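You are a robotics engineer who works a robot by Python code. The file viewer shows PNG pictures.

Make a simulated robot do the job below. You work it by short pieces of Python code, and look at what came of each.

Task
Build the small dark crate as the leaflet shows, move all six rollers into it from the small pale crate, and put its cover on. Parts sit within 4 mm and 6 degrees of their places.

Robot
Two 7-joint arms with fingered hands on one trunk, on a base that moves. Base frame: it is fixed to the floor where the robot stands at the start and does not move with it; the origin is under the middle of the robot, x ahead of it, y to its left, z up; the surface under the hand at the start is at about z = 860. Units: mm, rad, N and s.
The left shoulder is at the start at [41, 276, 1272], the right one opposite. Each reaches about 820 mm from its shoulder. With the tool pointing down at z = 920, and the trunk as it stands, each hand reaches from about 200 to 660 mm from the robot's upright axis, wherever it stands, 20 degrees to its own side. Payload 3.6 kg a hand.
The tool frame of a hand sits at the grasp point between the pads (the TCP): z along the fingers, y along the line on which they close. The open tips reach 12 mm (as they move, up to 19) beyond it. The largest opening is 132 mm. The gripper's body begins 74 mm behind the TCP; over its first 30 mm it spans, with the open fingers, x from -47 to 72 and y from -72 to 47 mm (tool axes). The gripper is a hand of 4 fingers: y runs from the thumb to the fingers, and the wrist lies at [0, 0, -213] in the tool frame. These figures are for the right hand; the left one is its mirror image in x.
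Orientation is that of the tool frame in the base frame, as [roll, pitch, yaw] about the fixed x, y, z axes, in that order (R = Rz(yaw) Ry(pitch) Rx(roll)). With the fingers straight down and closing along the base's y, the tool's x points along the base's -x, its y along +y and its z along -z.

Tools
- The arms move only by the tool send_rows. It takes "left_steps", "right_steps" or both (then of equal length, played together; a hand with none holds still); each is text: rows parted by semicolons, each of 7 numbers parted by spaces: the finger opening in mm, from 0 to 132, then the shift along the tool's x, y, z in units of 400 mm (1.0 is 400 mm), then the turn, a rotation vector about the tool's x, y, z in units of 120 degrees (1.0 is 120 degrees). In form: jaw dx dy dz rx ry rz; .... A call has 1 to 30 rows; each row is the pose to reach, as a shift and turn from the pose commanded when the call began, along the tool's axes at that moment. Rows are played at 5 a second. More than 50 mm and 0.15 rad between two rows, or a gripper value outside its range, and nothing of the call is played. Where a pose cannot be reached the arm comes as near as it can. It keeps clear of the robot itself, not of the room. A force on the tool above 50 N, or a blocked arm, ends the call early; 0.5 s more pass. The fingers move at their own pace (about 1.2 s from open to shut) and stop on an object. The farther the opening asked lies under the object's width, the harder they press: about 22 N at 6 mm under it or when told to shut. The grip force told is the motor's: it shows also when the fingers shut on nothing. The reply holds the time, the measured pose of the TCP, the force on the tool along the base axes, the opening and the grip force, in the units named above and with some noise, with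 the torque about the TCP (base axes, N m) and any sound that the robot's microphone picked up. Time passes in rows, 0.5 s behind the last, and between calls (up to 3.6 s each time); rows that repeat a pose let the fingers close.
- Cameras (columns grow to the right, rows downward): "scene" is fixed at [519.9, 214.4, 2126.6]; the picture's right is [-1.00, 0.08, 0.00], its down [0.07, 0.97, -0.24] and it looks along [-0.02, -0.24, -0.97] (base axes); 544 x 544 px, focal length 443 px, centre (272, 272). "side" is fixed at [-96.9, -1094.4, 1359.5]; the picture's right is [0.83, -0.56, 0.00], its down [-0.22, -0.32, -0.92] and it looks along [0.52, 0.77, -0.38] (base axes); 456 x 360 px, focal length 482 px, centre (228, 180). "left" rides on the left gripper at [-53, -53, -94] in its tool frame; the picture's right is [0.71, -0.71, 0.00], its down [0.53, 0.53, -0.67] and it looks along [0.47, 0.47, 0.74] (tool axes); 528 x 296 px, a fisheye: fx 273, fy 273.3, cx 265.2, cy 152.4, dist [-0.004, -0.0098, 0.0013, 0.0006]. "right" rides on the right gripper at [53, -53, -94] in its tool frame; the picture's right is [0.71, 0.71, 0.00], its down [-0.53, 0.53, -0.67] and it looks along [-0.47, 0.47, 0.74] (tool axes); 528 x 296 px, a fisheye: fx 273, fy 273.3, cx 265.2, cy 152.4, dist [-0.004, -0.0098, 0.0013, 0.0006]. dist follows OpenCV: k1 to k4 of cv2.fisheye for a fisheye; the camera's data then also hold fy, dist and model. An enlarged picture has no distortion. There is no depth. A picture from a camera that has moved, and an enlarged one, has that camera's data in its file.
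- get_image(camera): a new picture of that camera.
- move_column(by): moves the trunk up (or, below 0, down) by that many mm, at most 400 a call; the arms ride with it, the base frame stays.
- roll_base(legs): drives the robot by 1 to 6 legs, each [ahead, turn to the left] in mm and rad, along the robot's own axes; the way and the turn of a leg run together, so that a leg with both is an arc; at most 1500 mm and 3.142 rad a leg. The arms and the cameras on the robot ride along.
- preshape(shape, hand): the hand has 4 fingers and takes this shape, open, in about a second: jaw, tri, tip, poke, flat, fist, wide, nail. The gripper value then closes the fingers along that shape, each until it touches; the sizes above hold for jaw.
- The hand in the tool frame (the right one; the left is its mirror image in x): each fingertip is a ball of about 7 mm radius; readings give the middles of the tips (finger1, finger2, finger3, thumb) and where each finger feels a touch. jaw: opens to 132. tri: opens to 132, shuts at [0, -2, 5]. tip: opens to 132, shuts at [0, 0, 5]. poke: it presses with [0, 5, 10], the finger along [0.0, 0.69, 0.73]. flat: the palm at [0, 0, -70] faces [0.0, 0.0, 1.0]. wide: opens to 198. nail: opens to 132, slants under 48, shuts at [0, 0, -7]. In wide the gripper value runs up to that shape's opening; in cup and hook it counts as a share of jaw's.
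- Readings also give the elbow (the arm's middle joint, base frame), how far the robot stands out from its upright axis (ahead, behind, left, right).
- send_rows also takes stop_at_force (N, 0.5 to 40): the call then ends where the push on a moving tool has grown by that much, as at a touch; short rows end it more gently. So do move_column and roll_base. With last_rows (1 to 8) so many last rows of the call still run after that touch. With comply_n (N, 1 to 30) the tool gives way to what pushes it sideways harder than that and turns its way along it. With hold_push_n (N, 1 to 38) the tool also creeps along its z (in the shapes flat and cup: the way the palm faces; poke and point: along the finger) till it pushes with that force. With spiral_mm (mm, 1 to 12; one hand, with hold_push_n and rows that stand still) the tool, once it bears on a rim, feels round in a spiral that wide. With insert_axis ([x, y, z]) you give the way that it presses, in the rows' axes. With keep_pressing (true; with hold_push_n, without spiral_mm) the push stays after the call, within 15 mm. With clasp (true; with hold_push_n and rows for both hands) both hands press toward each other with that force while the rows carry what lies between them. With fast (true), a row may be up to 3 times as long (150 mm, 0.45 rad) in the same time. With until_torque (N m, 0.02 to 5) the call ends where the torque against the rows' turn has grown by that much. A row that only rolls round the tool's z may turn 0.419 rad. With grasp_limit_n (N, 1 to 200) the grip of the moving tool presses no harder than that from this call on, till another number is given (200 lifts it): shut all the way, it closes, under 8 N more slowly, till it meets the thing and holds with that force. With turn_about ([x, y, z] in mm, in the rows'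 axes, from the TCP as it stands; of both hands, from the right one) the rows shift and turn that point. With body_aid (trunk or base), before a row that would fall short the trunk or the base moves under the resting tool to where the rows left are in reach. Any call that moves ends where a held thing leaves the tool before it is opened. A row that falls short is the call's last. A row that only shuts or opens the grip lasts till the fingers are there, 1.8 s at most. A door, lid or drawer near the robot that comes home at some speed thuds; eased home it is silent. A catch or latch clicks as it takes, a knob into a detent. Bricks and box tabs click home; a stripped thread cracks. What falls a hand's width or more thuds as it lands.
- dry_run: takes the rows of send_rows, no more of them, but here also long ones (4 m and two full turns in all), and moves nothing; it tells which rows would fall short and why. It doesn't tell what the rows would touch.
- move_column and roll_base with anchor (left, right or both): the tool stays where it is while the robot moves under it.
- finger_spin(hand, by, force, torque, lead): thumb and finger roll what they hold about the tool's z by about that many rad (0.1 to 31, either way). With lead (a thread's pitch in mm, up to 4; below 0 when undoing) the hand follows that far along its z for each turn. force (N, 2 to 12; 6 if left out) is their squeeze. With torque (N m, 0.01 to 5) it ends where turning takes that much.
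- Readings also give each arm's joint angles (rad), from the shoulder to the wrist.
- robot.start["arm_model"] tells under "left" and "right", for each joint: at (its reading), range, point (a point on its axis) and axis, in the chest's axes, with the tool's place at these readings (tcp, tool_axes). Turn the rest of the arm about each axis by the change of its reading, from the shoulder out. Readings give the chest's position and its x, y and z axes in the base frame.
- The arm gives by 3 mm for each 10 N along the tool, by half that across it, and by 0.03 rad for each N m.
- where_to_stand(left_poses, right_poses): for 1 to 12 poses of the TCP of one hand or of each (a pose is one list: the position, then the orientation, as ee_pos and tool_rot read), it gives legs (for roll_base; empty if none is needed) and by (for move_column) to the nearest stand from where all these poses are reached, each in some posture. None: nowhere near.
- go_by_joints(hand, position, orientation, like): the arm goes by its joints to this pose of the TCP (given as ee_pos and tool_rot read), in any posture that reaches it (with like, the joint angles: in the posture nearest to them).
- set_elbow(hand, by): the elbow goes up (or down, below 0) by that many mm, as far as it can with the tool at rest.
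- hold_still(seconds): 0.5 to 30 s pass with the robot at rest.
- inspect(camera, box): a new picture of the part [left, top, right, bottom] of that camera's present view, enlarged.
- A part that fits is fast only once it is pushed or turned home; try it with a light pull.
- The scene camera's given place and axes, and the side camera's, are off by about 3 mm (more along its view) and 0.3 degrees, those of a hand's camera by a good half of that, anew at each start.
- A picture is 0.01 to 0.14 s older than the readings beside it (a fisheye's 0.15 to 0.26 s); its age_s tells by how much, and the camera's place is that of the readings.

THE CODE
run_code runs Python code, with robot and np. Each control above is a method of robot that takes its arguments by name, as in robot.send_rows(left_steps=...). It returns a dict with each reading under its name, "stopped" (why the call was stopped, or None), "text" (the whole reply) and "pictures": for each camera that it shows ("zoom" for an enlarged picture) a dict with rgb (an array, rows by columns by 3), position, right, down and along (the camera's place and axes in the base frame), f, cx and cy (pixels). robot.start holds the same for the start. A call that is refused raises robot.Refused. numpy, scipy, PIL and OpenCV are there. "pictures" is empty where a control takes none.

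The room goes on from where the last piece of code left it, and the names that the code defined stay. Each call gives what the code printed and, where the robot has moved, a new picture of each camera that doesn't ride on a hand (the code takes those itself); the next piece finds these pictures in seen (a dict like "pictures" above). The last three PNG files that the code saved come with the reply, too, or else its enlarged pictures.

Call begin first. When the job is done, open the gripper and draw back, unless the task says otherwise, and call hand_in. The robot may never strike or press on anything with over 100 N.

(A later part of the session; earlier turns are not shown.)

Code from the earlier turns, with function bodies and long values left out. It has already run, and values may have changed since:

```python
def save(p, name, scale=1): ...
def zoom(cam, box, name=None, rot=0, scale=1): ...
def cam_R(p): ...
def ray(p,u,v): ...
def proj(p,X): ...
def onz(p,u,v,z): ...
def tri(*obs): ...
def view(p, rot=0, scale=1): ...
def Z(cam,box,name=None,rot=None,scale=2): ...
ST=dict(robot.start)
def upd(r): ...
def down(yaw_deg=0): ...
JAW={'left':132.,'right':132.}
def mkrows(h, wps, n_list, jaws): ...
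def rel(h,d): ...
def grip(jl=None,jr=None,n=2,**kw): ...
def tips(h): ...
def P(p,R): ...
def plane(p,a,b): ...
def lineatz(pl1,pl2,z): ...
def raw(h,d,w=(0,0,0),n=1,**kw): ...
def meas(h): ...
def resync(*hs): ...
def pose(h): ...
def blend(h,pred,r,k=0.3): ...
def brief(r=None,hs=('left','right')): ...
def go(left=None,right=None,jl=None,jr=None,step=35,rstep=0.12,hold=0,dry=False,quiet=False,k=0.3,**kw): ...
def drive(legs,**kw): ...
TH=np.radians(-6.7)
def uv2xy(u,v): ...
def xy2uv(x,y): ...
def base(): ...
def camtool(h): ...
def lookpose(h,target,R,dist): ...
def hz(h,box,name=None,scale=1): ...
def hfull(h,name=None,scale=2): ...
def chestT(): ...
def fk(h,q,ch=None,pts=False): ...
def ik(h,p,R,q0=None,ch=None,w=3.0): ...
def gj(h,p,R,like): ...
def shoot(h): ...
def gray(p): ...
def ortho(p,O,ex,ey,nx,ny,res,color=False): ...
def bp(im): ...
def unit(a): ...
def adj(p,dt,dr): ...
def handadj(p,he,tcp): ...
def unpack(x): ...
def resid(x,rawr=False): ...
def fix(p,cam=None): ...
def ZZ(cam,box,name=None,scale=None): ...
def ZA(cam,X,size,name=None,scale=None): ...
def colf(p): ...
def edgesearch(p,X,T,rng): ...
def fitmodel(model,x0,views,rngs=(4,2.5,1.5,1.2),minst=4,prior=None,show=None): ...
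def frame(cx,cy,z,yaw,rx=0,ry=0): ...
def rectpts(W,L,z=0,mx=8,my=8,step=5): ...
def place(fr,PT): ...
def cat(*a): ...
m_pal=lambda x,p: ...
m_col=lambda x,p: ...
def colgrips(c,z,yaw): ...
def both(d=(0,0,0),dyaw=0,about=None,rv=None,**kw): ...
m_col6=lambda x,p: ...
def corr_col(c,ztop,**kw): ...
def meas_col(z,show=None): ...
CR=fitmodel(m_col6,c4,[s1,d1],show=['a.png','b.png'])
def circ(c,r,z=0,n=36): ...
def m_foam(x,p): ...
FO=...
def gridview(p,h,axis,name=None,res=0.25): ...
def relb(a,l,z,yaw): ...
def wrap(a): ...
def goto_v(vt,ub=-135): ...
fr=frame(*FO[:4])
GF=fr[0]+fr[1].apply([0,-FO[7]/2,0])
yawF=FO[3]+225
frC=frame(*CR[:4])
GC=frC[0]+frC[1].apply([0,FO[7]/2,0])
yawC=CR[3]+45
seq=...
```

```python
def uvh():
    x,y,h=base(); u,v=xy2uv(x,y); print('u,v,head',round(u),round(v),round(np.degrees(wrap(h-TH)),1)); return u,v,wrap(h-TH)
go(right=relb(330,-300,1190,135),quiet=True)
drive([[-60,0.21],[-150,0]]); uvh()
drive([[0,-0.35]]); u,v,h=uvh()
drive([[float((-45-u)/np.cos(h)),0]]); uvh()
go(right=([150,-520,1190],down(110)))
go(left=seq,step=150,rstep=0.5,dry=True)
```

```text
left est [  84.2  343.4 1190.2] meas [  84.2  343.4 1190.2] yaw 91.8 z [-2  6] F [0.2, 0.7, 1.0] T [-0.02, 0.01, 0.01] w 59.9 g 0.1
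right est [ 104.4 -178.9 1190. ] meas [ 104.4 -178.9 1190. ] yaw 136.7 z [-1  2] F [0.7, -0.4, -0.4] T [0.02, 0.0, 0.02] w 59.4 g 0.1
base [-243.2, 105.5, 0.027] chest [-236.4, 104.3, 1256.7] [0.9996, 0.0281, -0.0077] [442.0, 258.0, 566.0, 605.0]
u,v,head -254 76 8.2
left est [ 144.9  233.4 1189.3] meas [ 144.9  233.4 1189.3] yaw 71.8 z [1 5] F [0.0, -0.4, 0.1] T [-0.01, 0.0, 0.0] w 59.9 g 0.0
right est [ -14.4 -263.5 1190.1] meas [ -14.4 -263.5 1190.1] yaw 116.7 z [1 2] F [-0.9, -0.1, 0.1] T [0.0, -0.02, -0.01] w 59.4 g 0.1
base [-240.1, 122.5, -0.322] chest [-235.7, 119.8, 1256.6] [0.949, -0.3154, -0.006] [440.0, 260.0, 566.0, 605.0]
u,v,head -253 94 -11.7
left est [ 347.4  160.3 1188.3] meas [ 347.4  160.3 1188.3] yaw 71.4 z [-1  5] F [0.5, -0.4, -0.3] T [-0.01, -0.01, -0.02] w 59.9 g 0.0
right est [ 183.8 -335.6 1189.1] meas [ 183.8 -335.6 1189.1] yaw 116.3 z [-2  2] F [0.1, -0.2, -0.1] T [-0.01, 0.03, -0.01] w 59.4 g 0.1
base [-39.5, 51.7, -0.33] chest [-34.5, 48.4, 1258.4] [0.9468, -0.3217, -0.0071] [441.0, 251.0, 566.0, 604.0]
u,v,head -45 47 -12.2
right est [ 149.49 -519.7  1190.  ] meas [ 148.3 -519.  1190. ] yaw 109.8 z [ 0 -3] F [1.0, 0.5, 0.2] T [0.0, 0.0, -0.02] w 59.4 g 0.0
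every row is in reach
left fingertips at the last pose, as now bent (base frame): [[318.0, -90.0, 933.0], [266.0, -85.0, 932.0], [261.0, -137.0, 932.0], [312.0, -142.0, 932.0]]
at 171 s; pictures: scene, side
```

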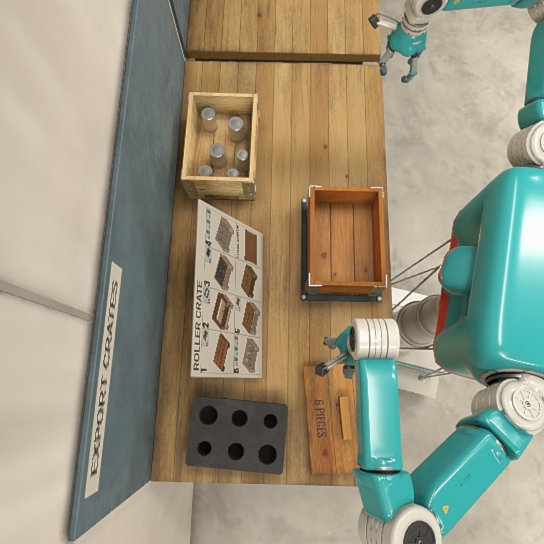

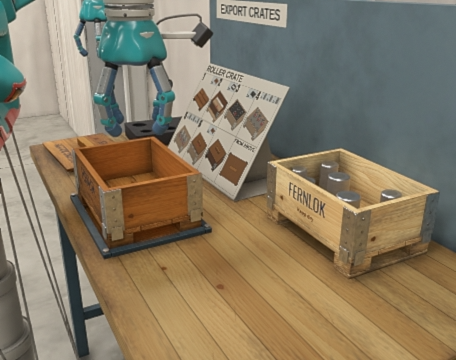

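```python
go(left=[([GF[0]-120,GF[1],1130],down(yawF)),([GF[0],GF[1],1000],down(yawF))],jl=92)
go(left=([GF[0],GF[1],930],down(yawF)),step=20,hold=2)
print(tips('left'))
p=fix(hz('left',[90,0,440,290],scale=2))
x=fitmodel(m_foam,FO,[p],rngs=(3,2,1.2),minst=2,prior=[9,9,.01,9]+[.01]*7,show=['a.png']); print(x[:4]-FO[:4])
ZA('side',[GF[0],GF[1],930],300,'b.png')
```

```text
left est [ 574.8   343.08 1000.12] meas [ 574.7  343.6 1000.4] yaw 125.2 z [2 2] F [0.1, -0.1, -0.1] T [0.02, 0.02, -0.02] w 90.2 g 0.0
left est [574.44 343.32 930.33] meas [573.5 344.4 931.1] yaw 125.2 z [3 3] F [-0.3, -0.7, -0.1] T [-0.01, -0.04, -0.03] w 90.2 g 0.0
  >> left_mean force: [0.55, 0.01, 0.06] | right_mean force: [0.09, -0.06, 0.02]
[[544.04 386.01 924.65]
 [531.77 312.57 924.86]
 [603.55 301.45 925.41]
 [617.85 373.75 924.9 ]]
fit [ 615.45  338.17  905.74 -100.34  171.46  250.99   40.78   81.58   17.55   20.54   23.5 ] n 139 med 0.46 inl 0.50
[ 0.4   2.2  -0.   -0.62]
at 176 s; pictures: scene, side, a.png, b.png
```

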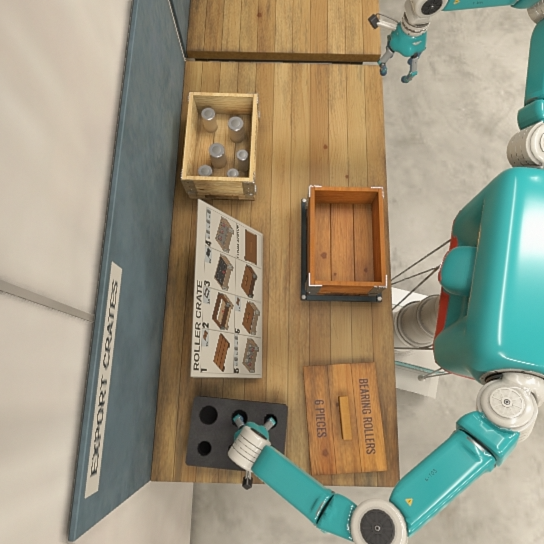

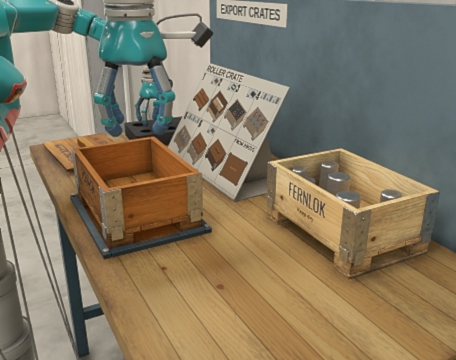

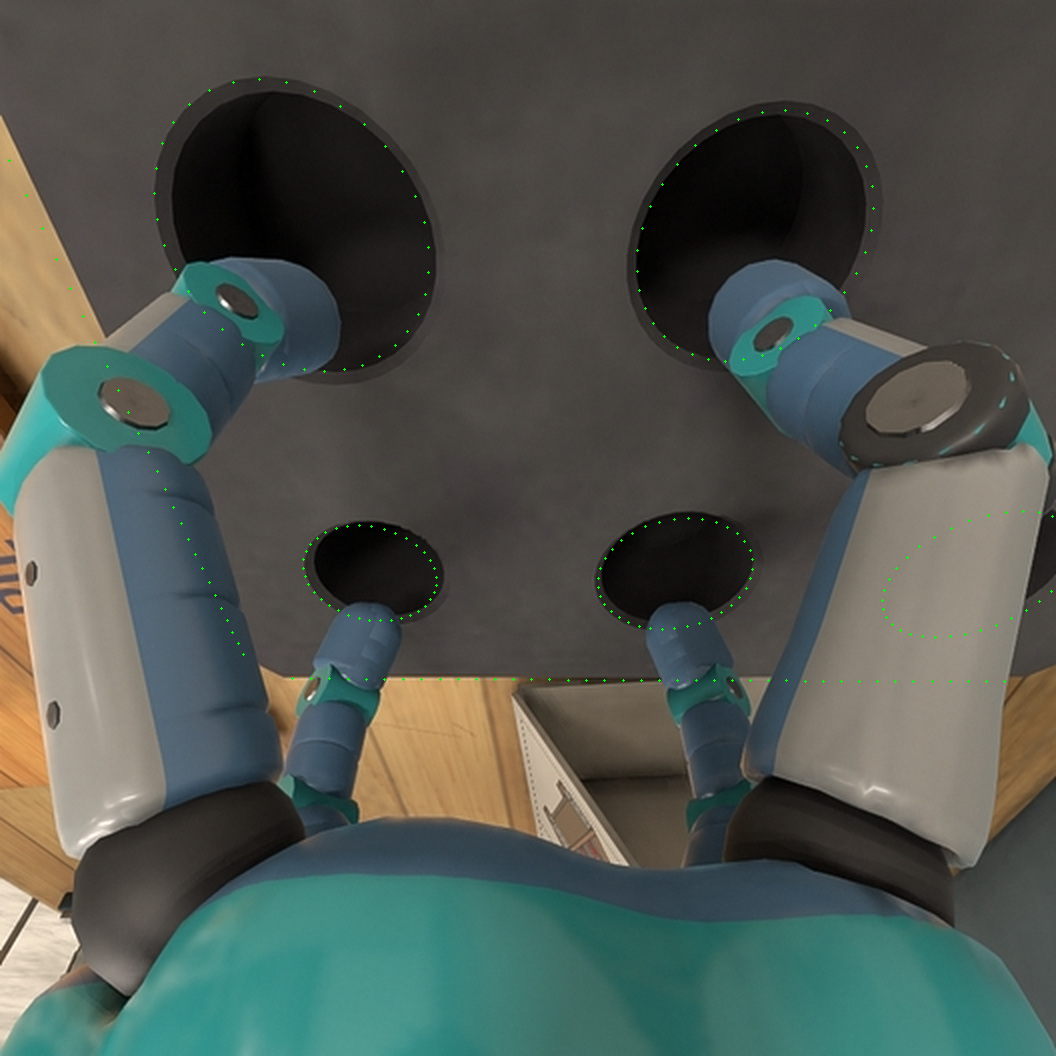

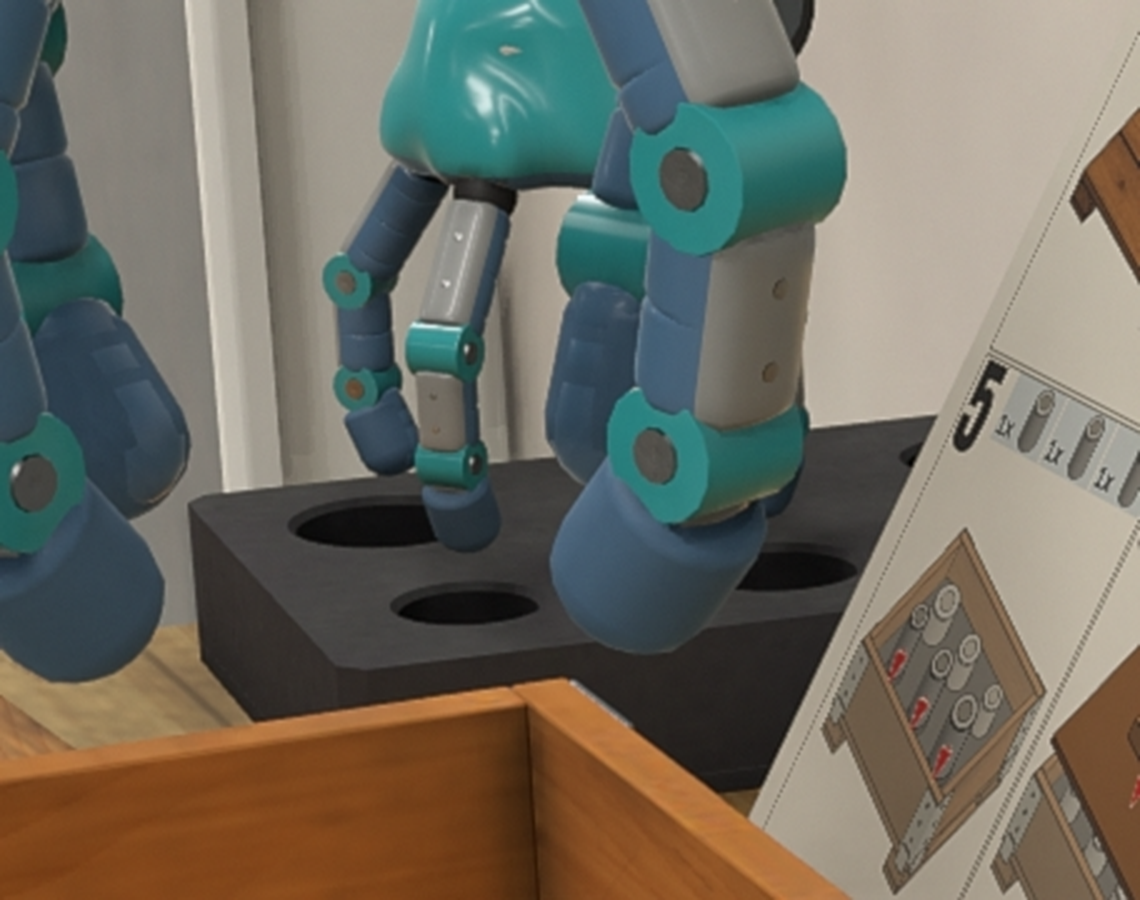

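```python
G=GF+fr[1].apply([2.1,0,0])
r=go(left=([G[0],G[1],894],down(yawF)),jl=96,step=10,stop_at_force=4)
if not r['stopped']:
    grip(jl=84); r=grip(jl=60,n=5,grasp_limit_n=15); print(r['left_fingertips'])
hz('left',[90,0,440,290],'a.png',scale=2)
```

```text
left est [574.49 340.86 894.42] meas [574.5 341.  895.4] yaw 125.3 z [3 3] F [-0.1, 0.2, -0.3] T [-0.06, -0.04, -0.02] w 94.5 g 0.1
left est [574.49 340.86 894.42] meas [574.5 340.8 895.5] yaw 125.3 z [3 3] F [-0.3, -0.4, 0.1] T [0.01, 0.0, -0.03] w 83.9 g 0.1
  >> left_mean force: [-0.21, 0.11, 0.2] | right_mean force: [-0.01, 0.12, -0.02]
left est [574.49 340.86 894.42] meas [574.4 340.9 895.2] yaw 125.3 z [3 3] F [-0.4, -0.5, -0.5] T [0.03, 0.0, -0.02] w 70.1 g 14.8
  >> left_mean force: [-0.09, 0.12, -0.12] | left_touch: [[-36.6, 1.1, 5.5], [0.6, 39.4, 5.3], [33.8, 0.0, 4.7], [0.3, -38.7, 4.2]] | right_mean force: [0.03, 0.07, 0.15]
[[-41.1, 0.4, 5.1], [0.2, 42.6, 5.1], [38.2, -0.2, 5.4], [0.6, -42.1, 4.0]]
at 181 s; pictures: scene, side, a.png
```

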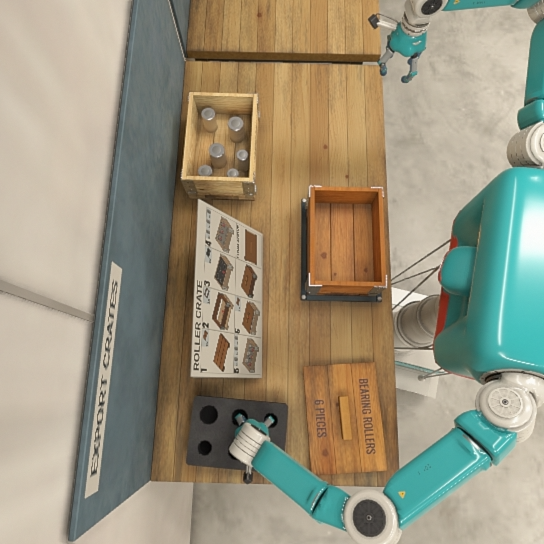

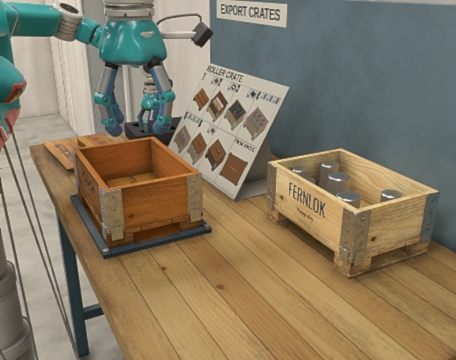

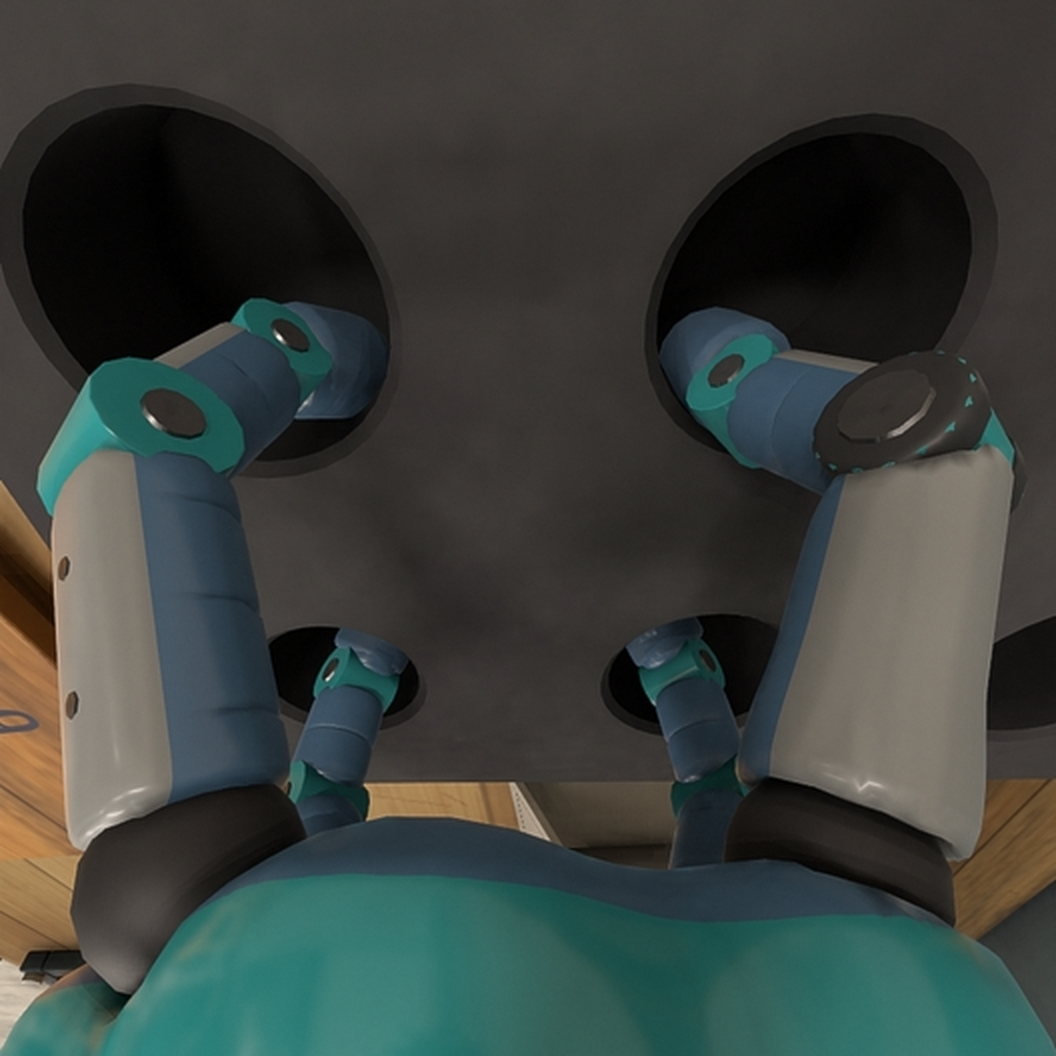

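```python
r=go(left=rel('left',(0,0,25)),step=5,hold=3)
m_foam6=lambda x,p: (lambda W,L,px,py,r1,r2,r3: place(frame(*x),cat(rectpts(W,L,z=0.6,mx=12,my=12),circ((px,py),r3),circ((px,0),r2),circ((px,-py),r1),circ((-px,py),r1),circ((-px,0),r2),circ((-px,-py),r3))))(*FO[4:11])
s1=ZA('scene',[FO[0],FO[1],930],330); d1=ZA('side',[FO[0]-40,FO[1],930],300)
f1=fitmodel(m_foam6,[FO[0],FO[1],FO[2]+24,FO[3],0,0],[s1,d1],minst=2,show=['a.png','b.png'])
```

```text
left est [574.52 340.66 919.53] meas [574.6 340.2 919.8] yaw 125.2 z [3 3] F [-0.4, 0.4, -0.1] T [0.0, 0.05, 0.01] w 70.1 g 15.0
  >> left_mean force: [-0.17, -0.05, -0.87] | left_touch: [[-37.1, 0.1, 5.8], [-0.1, 38.5, 4.8], [33.3, -0.5, 5.1], [1.0, -39.3, 5.0]] | right_mean force: [-0.19, 0.24, 0.09]
fit [613.66 334.22 930.3  -99.47  -0.14   0.01] n 452 med 0.08 inl 0.85
at 182 s; pictures: scene, side, a.png, b.png
```

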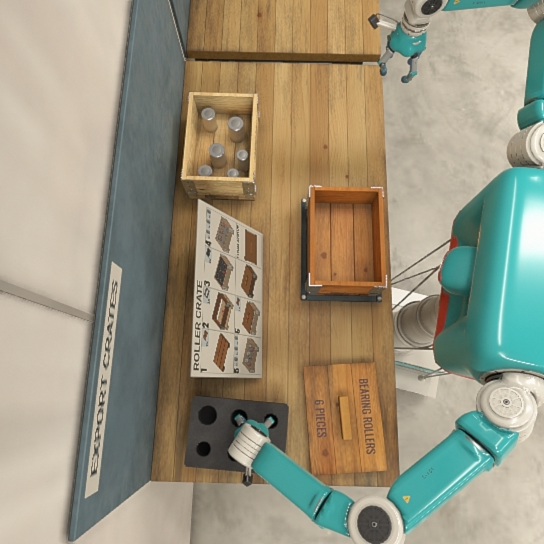

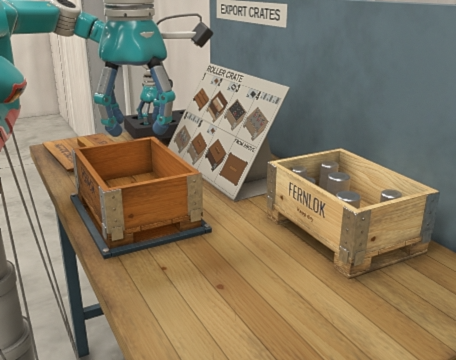

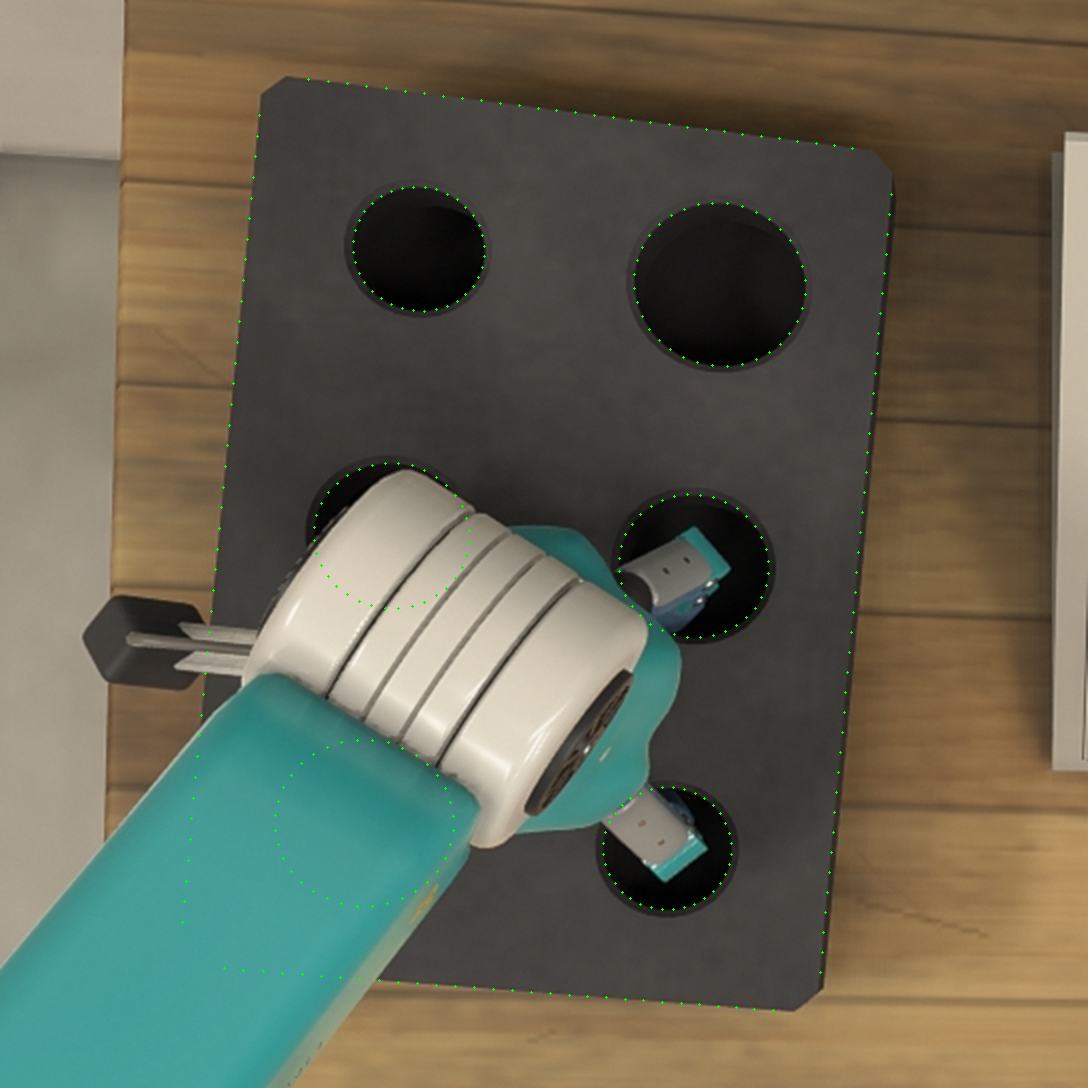

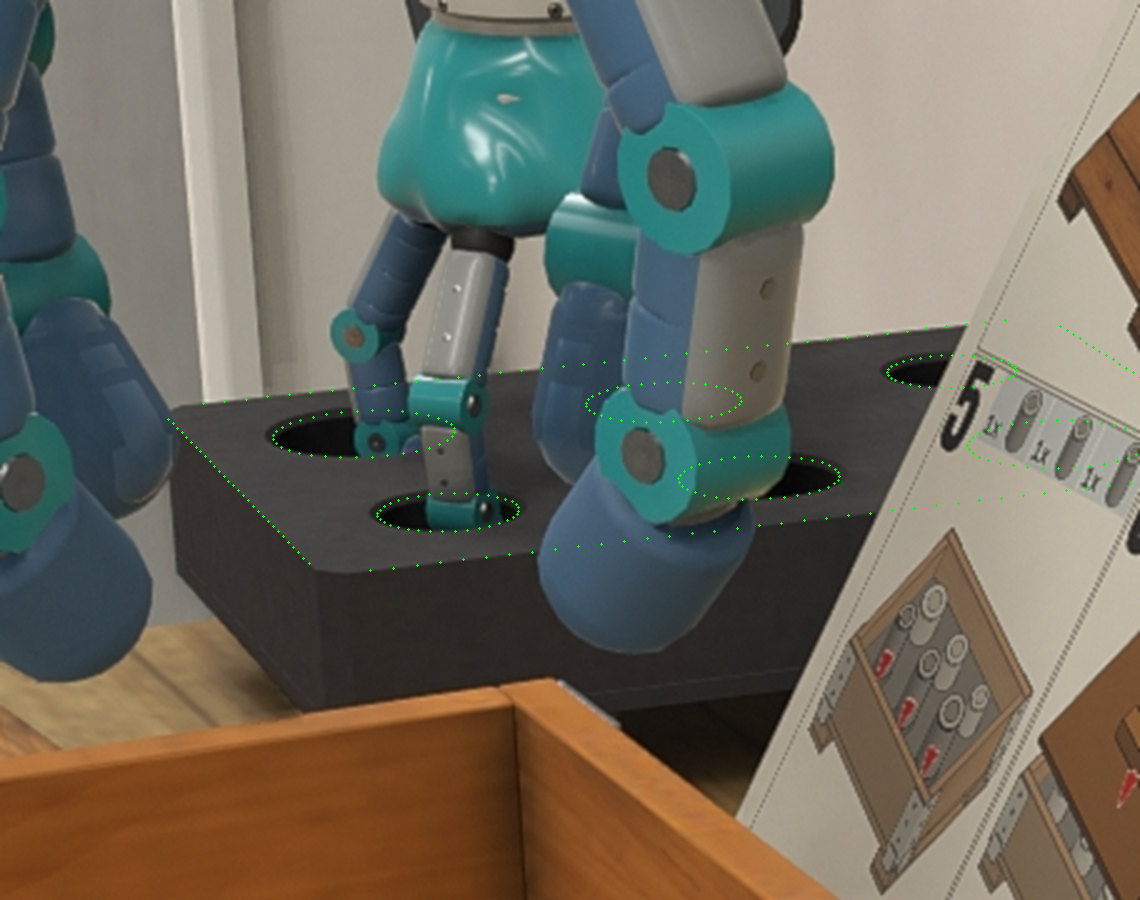

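```python
def carry_target(h,cur,tgt):
    p0,R0=frame(*cur); p1,R1=frame(*tgt); p,R=pose(h); D=R1*R0.inv()
    return p1+D.apply(p-p0),D*R
tF=[CR[0],CR[1],1068,CR[3]-180,0,0]
T=carry_target('left',f1,tF); print(T[0])
R0=pose('left')[1]
r=go(left=[([574,345,1058],R0),([400,340,1058],R0)],step=25)
r=go(left=[([350,150,1058],T[1]),T],step=25,hold=2)
s1=ZA('scene',[CR[0],CR[1],1040],360); d1=ZA('side',[CR[0],CR[1],1020],380)
f2=fitmodel(m_foam6,tF,[s1,d1],minst=2,show=['a.png','b.png']); print(tF, ST['left_joint angles'])
```

```text
[ 288.76 -115.6  1057.14]
left est [ 400.57  339.7  1057.88] meas [ 401.9  339.  1057.6] yaw 125.4 z [-2 -4] F [-0.5, 0.6, -1.5] T [0.0, 0.05, 0.0] w 70.1 g 14.9
  >> left_touch: [[-36.9, -0.3, 4.7], [0.3, 39.0, 4.5], [33.3, 0.3, 5.2], [-0.6, -37.8, 4.6]]
left est [ 288.89 -115.36 1057.82] meas [ 289.2 -114.8 1059.4] yaw 39.1 z [ 6 -5] F [1.0, 0.5, -0.6] T [0.03, 0.0, 0.01] w 69.9 g 15.4
  >> left_mean force: [0.16, -0.19, -0.75] | left_touch: [[-37.6, -0.6, 4.5], [0.3, 38.9, 5.4], [34.2, -0.5, 4.8], [-0.3, -39.9, 5.8]] | right_mean force: [0.08, 0.04, -0.03]
fit [ 289.11 -155.55 1069.1  -185.63   -0.43    0.33] n 491 med 0.18 inl 0.84
[np.float64(284.8566306773821), np.float64(-155.04616253283316), 1068, np.float64(-185.7709068810574), 0, 0] [1.663, 0.297, -1.389, 1.62, -1.501, 1.445, 1.08]
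at 191 s; pictures: scene, side, a.png, b.png
```

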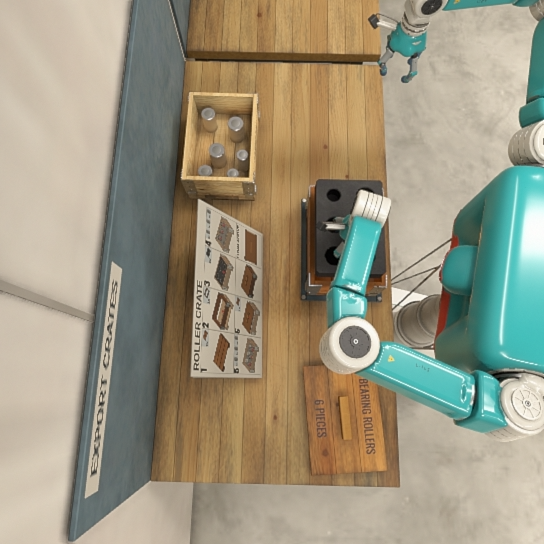

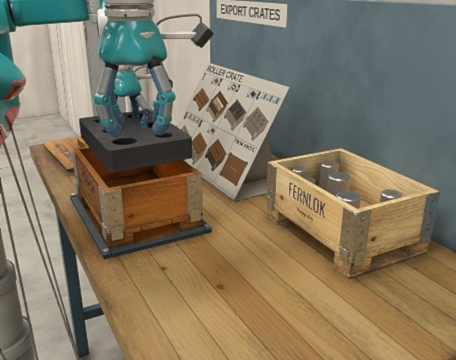

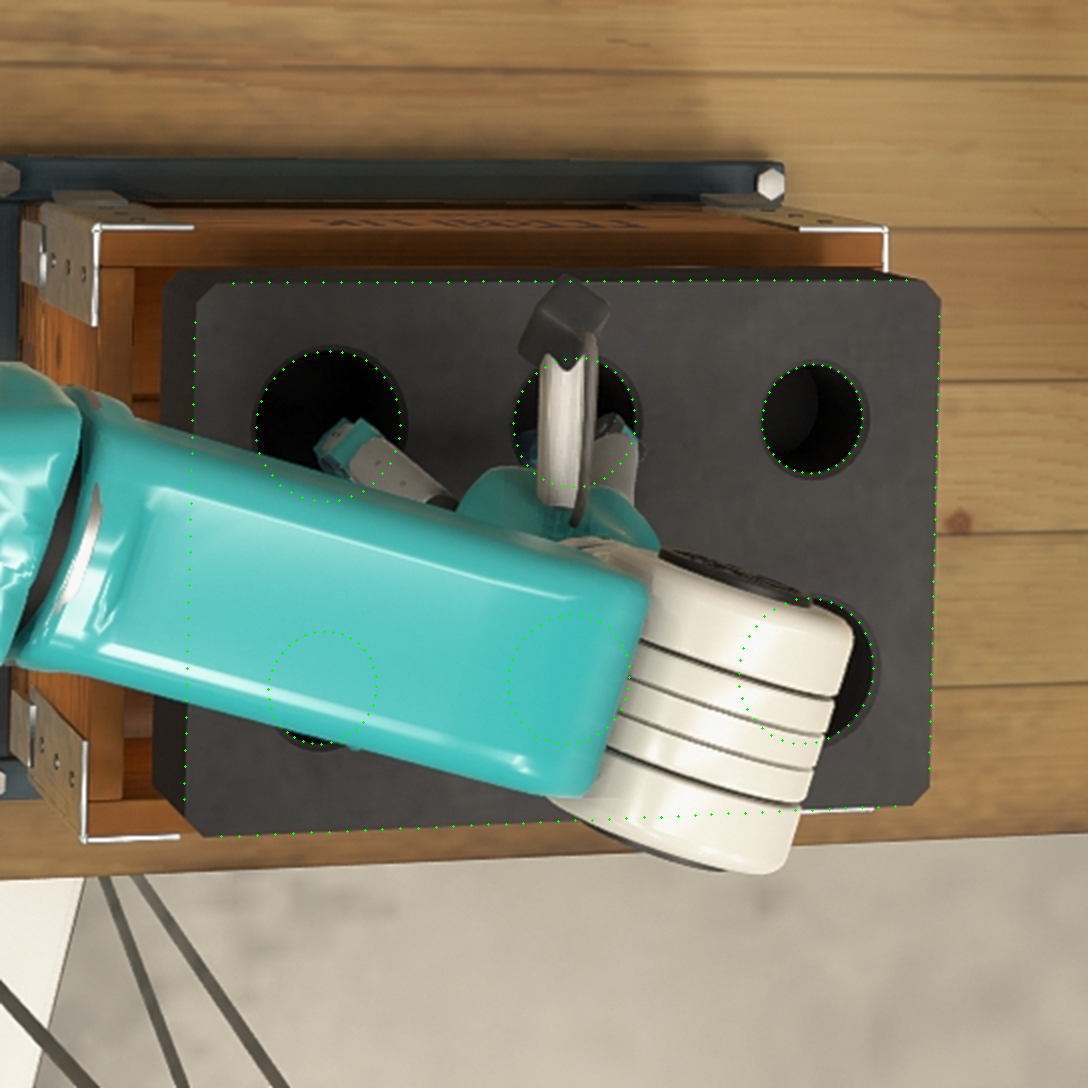

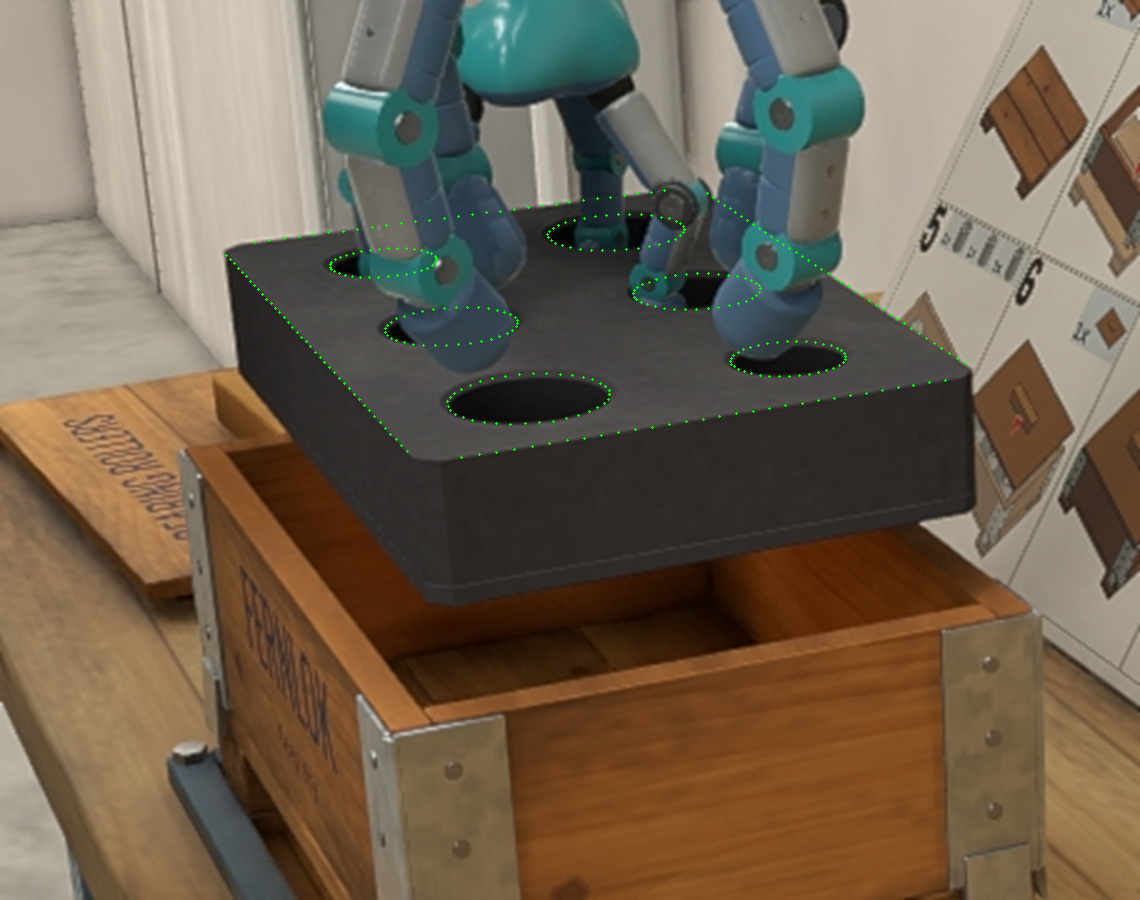

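```python
tF[2]=1047
r=go(left=carry_target('left',f2,tF),step=6,hold=2,k=0)
s1=ZA('scene',[CR[0],CR[1],1020],340); d1=ZA('side',[CR[0],CR[1],1010],360)
f3=fitmodel(m_foam6,tF,[s1,d1],minst=2,show=['a.png','b.png']); print(f3-np.array(tF))
```

```text
left est [ 284.66 -114.94 1035.44] meas [ 285.5 -114.2 1034.9] yaw 39.0 z [ -7 -13] F [0.2, -0.3, -0.6] T [0.04, 0.0, 0.02] w 69.9 g 15.5
  >> left_mean force: [-0.23, -0.36, -0.71] | left_touch: [[-37.7, 0.4, 5.1], [-0.1, 38.4, 5.2], [34.4, 0.7, 4.8], [0.2, -39.7, 5.2]] | right_mean force: [-0.16, 0.11, -0.25]
fit [ 285.06 -155.4  1046.29 -185.66   -0.02   -0.3 ] n 514 med 0.16 inl 0.82
[ 0.2  -0.35 -0.71  0.11 -0.02 -0.3 ]
at 193 s; pictures: scene, side, a.png, b.png
```

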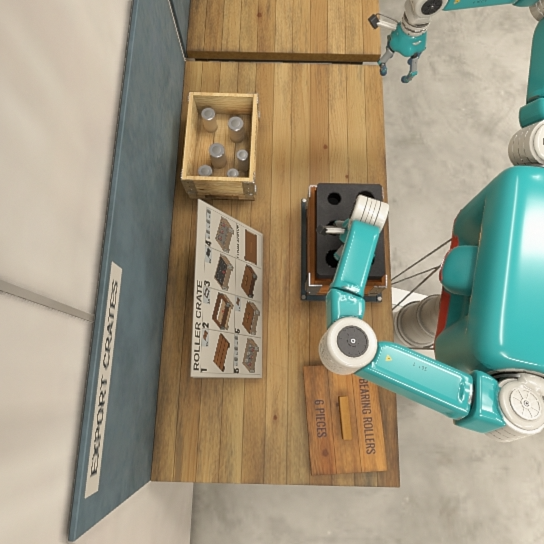

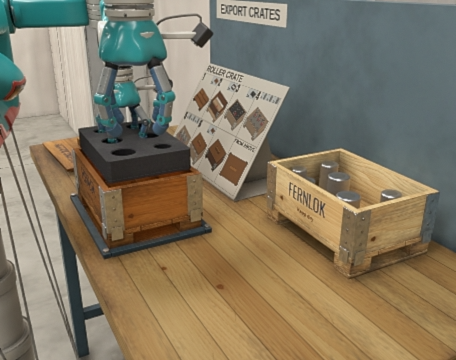

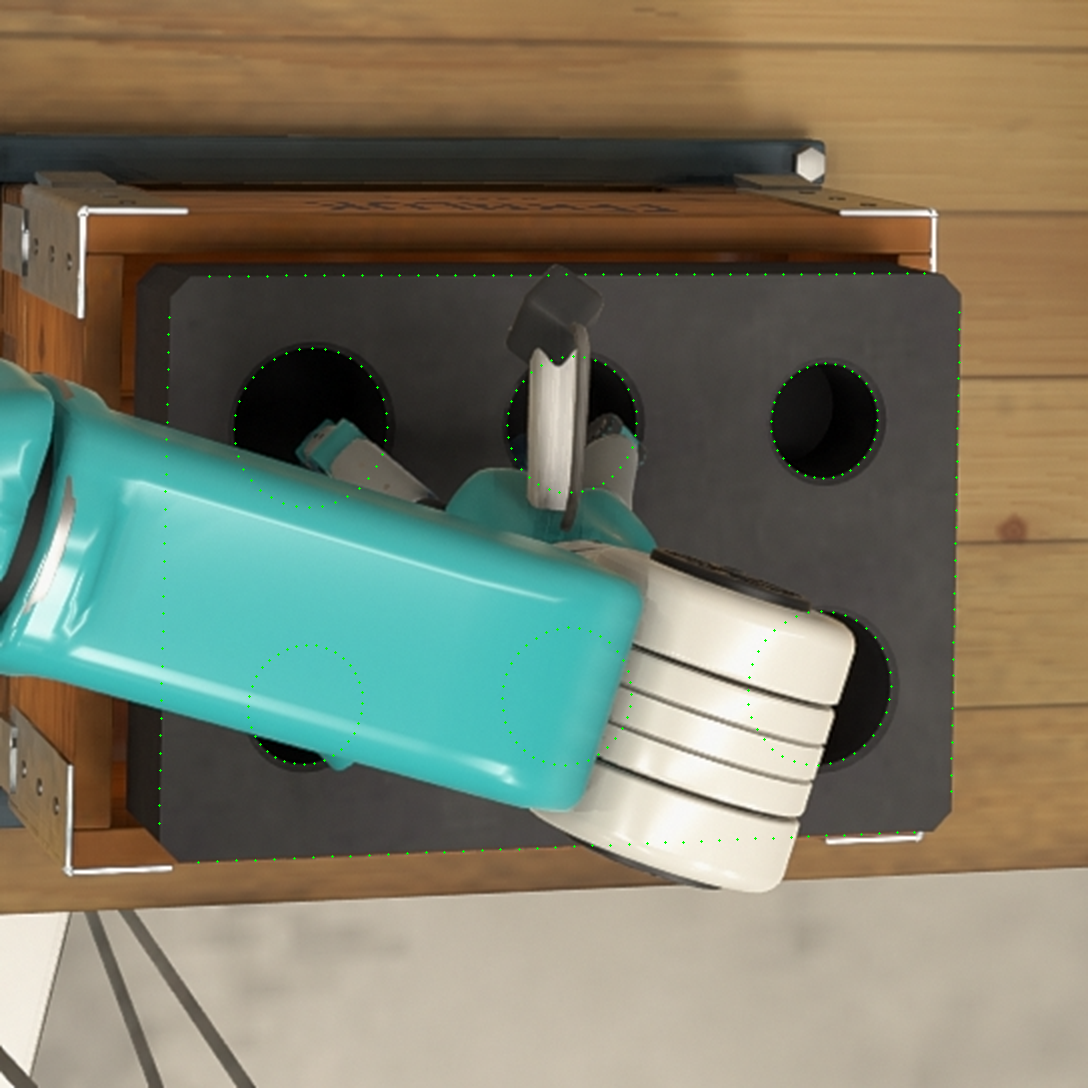

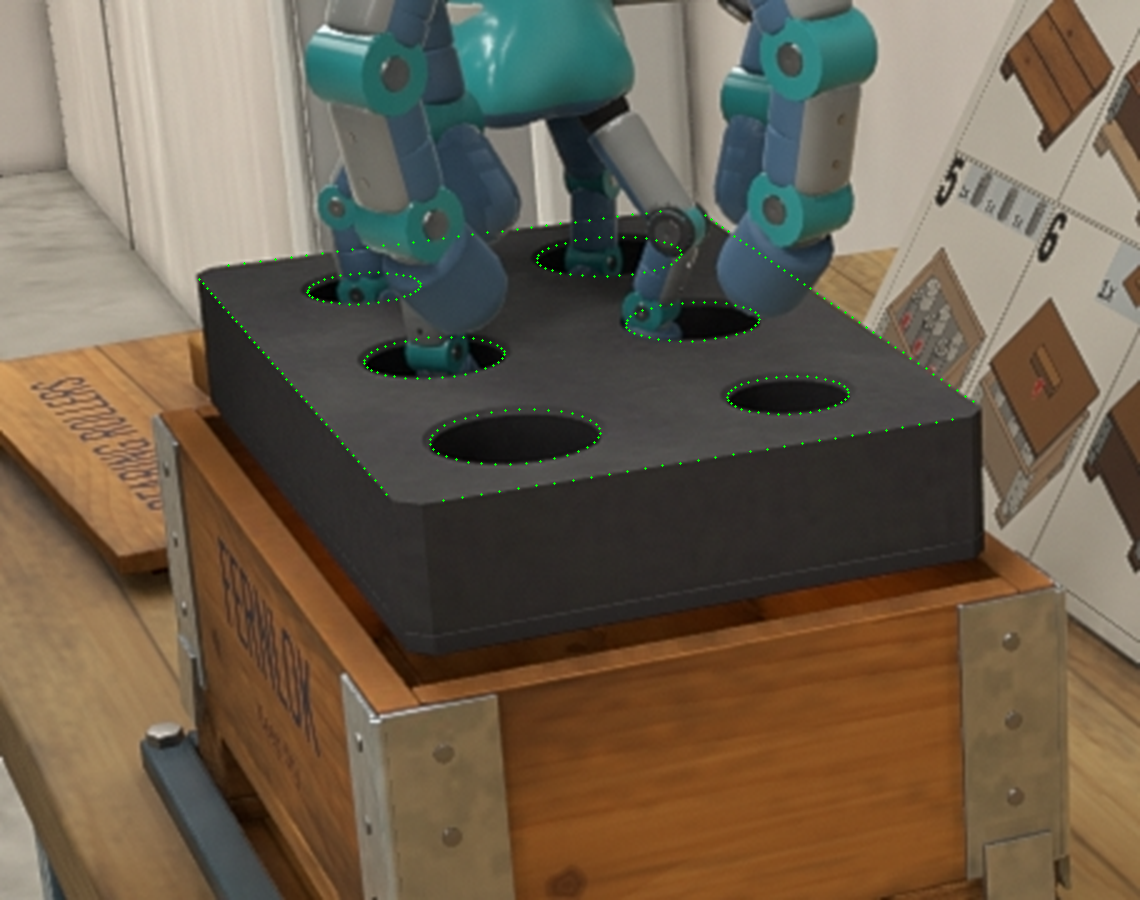

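```python
tF[2]=1000
r=go(left=carry_target('left',f3,tF),step=3,stop_at_force=3,k=0)
s1=ZA('scene',[CR[0],CR[1],990],340); d1=ZA('side',[CR[0],CR[1],980],360)
f4=fitmodel(m_foam6,tF,[s1,d1],rngs=(2,1.5,1),minst=2,show=['a.png','b.png']); print(f4-np.array(tF))
```

```text
left est [ 284.59 -114.6   989.12] meas [ 283.8 -114.9  988.6] yaw 39.0 z [  3 -12] F [-0.4, -0.4, -0.7] T [0.04, -0.03, -0.05] w 69.9 g 14.1
  >> left_touch: [[-37.4, 0.3, 5.1], [-0.5, 39.3, 5.2], [34.2, 0.5, 5.6], [-0.1, -39.1, 5.3]]
fit [ 284.9  -155.57  998.69 -185.68   -0.15    0.15] n 508 med 0.12 inl 0.82
[ 0.04 -0.52 -1.31  0.09 -0.15  0.15]
at 197 s; pictures: scene, side, a.png, b.png
```

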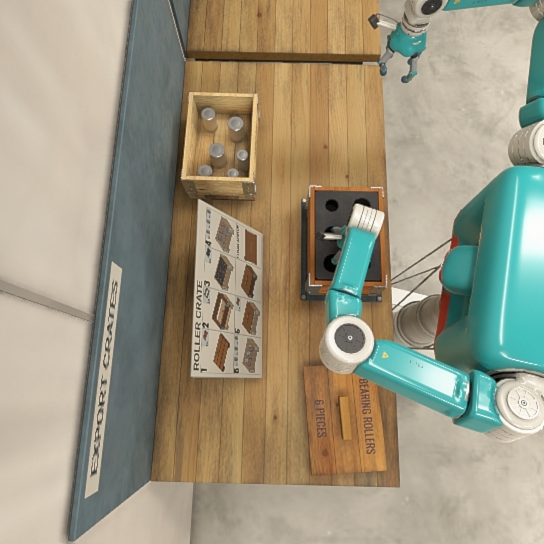

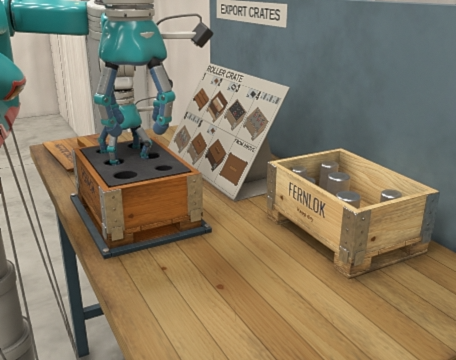

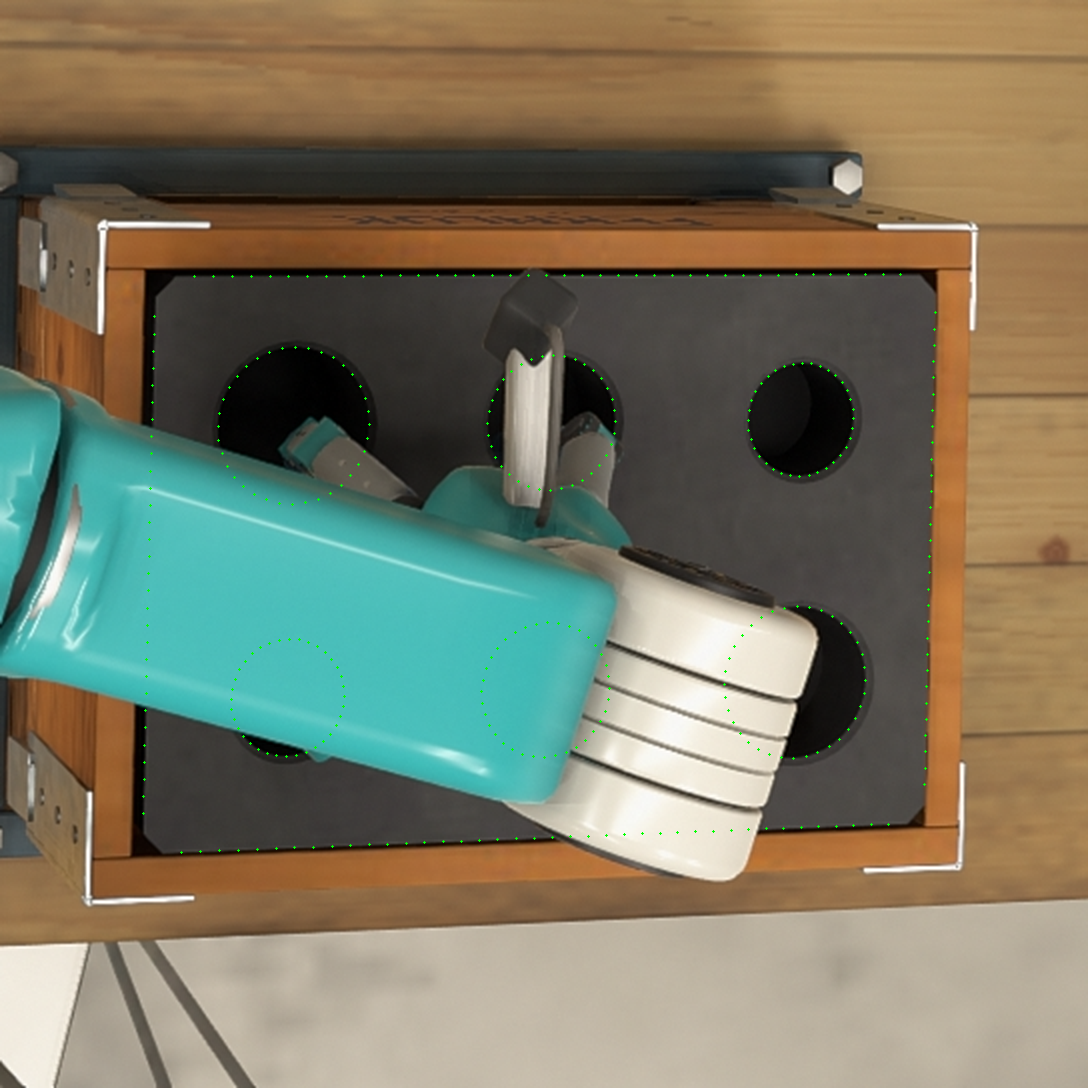

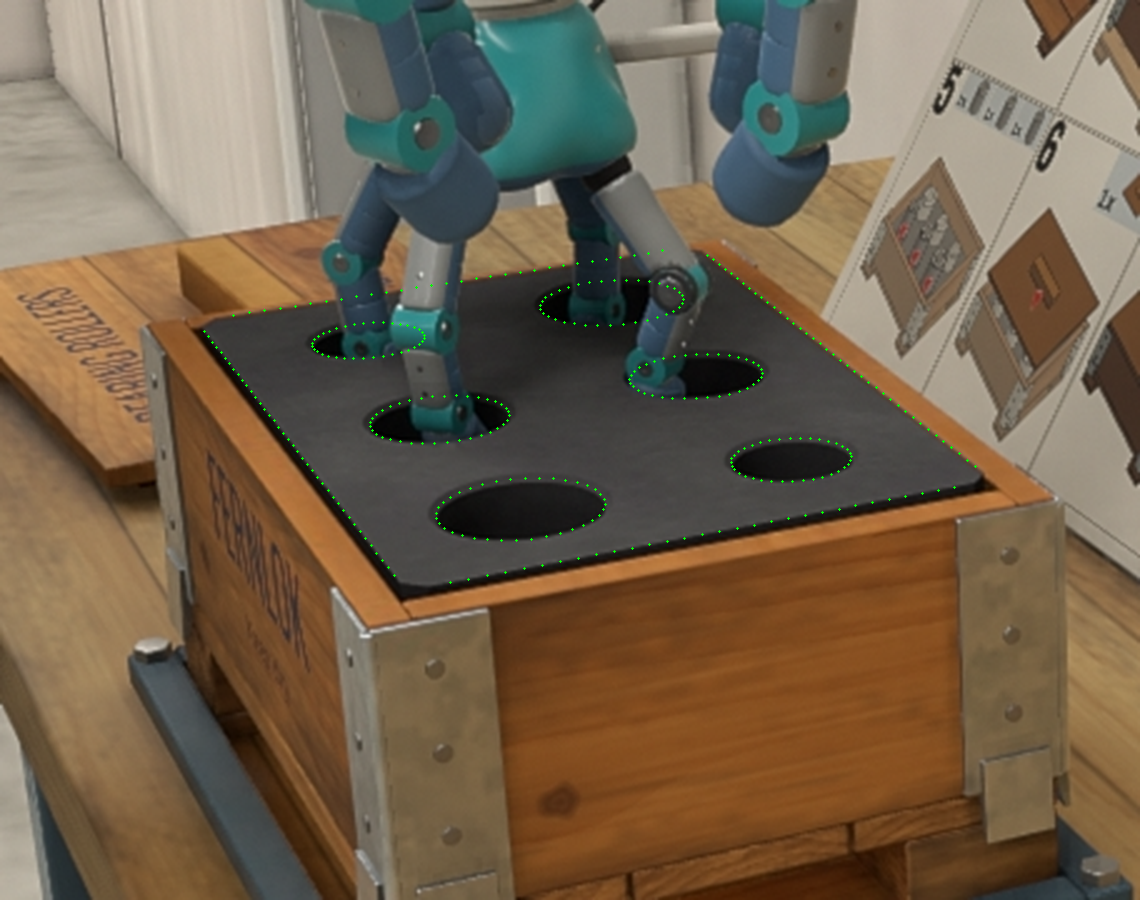

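```python
tF=[CR[0]-0.3,CR[1]+0.4,945,CR[3]-180,0,0]
r=go(left=carry_target('left',f4,tF),step=2.5,stop_at_force=3,k=0)
r=upd(robot.hold_still(seconds=0.5)); brief(r,('left',))
s1=ZA('scene',[CR[0],CR[1],970],340)
tF[2]=950.3
f5=fitmodel(m_foam6,tF,[s1],rngs=(2,1.5,1),minst=2,prior=[9,9,.01,9,.01,.01],show=['a.png']); print(f5-np.array(tF))
```

```text
left est [ 284.7 -113.9  939.3] meas [ 284.7 -113.9  939.3] yaw 38.8 z [  3 -14] F [0.5, -0.4, 0.5] T [0.08, -0.04, 0.0] w 70.0 g 15.1
STOPPED: stopped in row 22 (left hand): the force on the tool changed by as much as was asked; the commanded pose now lies on the row's line, as far along as the tool got
  >> left_touch: [[-37.1, -0.1, 5.1], [-0.2, 38.5, 5.0], [34.3, -0.4, 4.7], [0.0, -38.6, 5.6]] | stopped in row 22 (left hand): the force on the tool changed by as much as was asked; the commanded pose now lies on the row's line, as far along as the tool got
left est [ 284.7 -113.9  939.3] meas [ 284.7 -113.9  939.3] yaw 38.8 z [  2 -15] F [0.7, 0.2, 0.0] T [0.05, -0.05, 0.0] w 69.9 g 15.4
  >> left_mean force: [0.39, 0.26, 0.41] | left_touch: [[-37.1, -0.9, 4.8], [0.4, 39.0, 5.3], [33.1, 1.0, 4.5], [-0.2, -39.0, 4.8]] | right_mean force: [-0.14, -0.36, 0.21]
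fit [ 284.15 -155.02  950.3  -185.93    0.     -0.  ] n 212 med 0.17 inl 0.81
[-0.41 -0.37  0.   -0.16  0.   -0.  ]
at 202 s; pictures: scene, side, a.png
```

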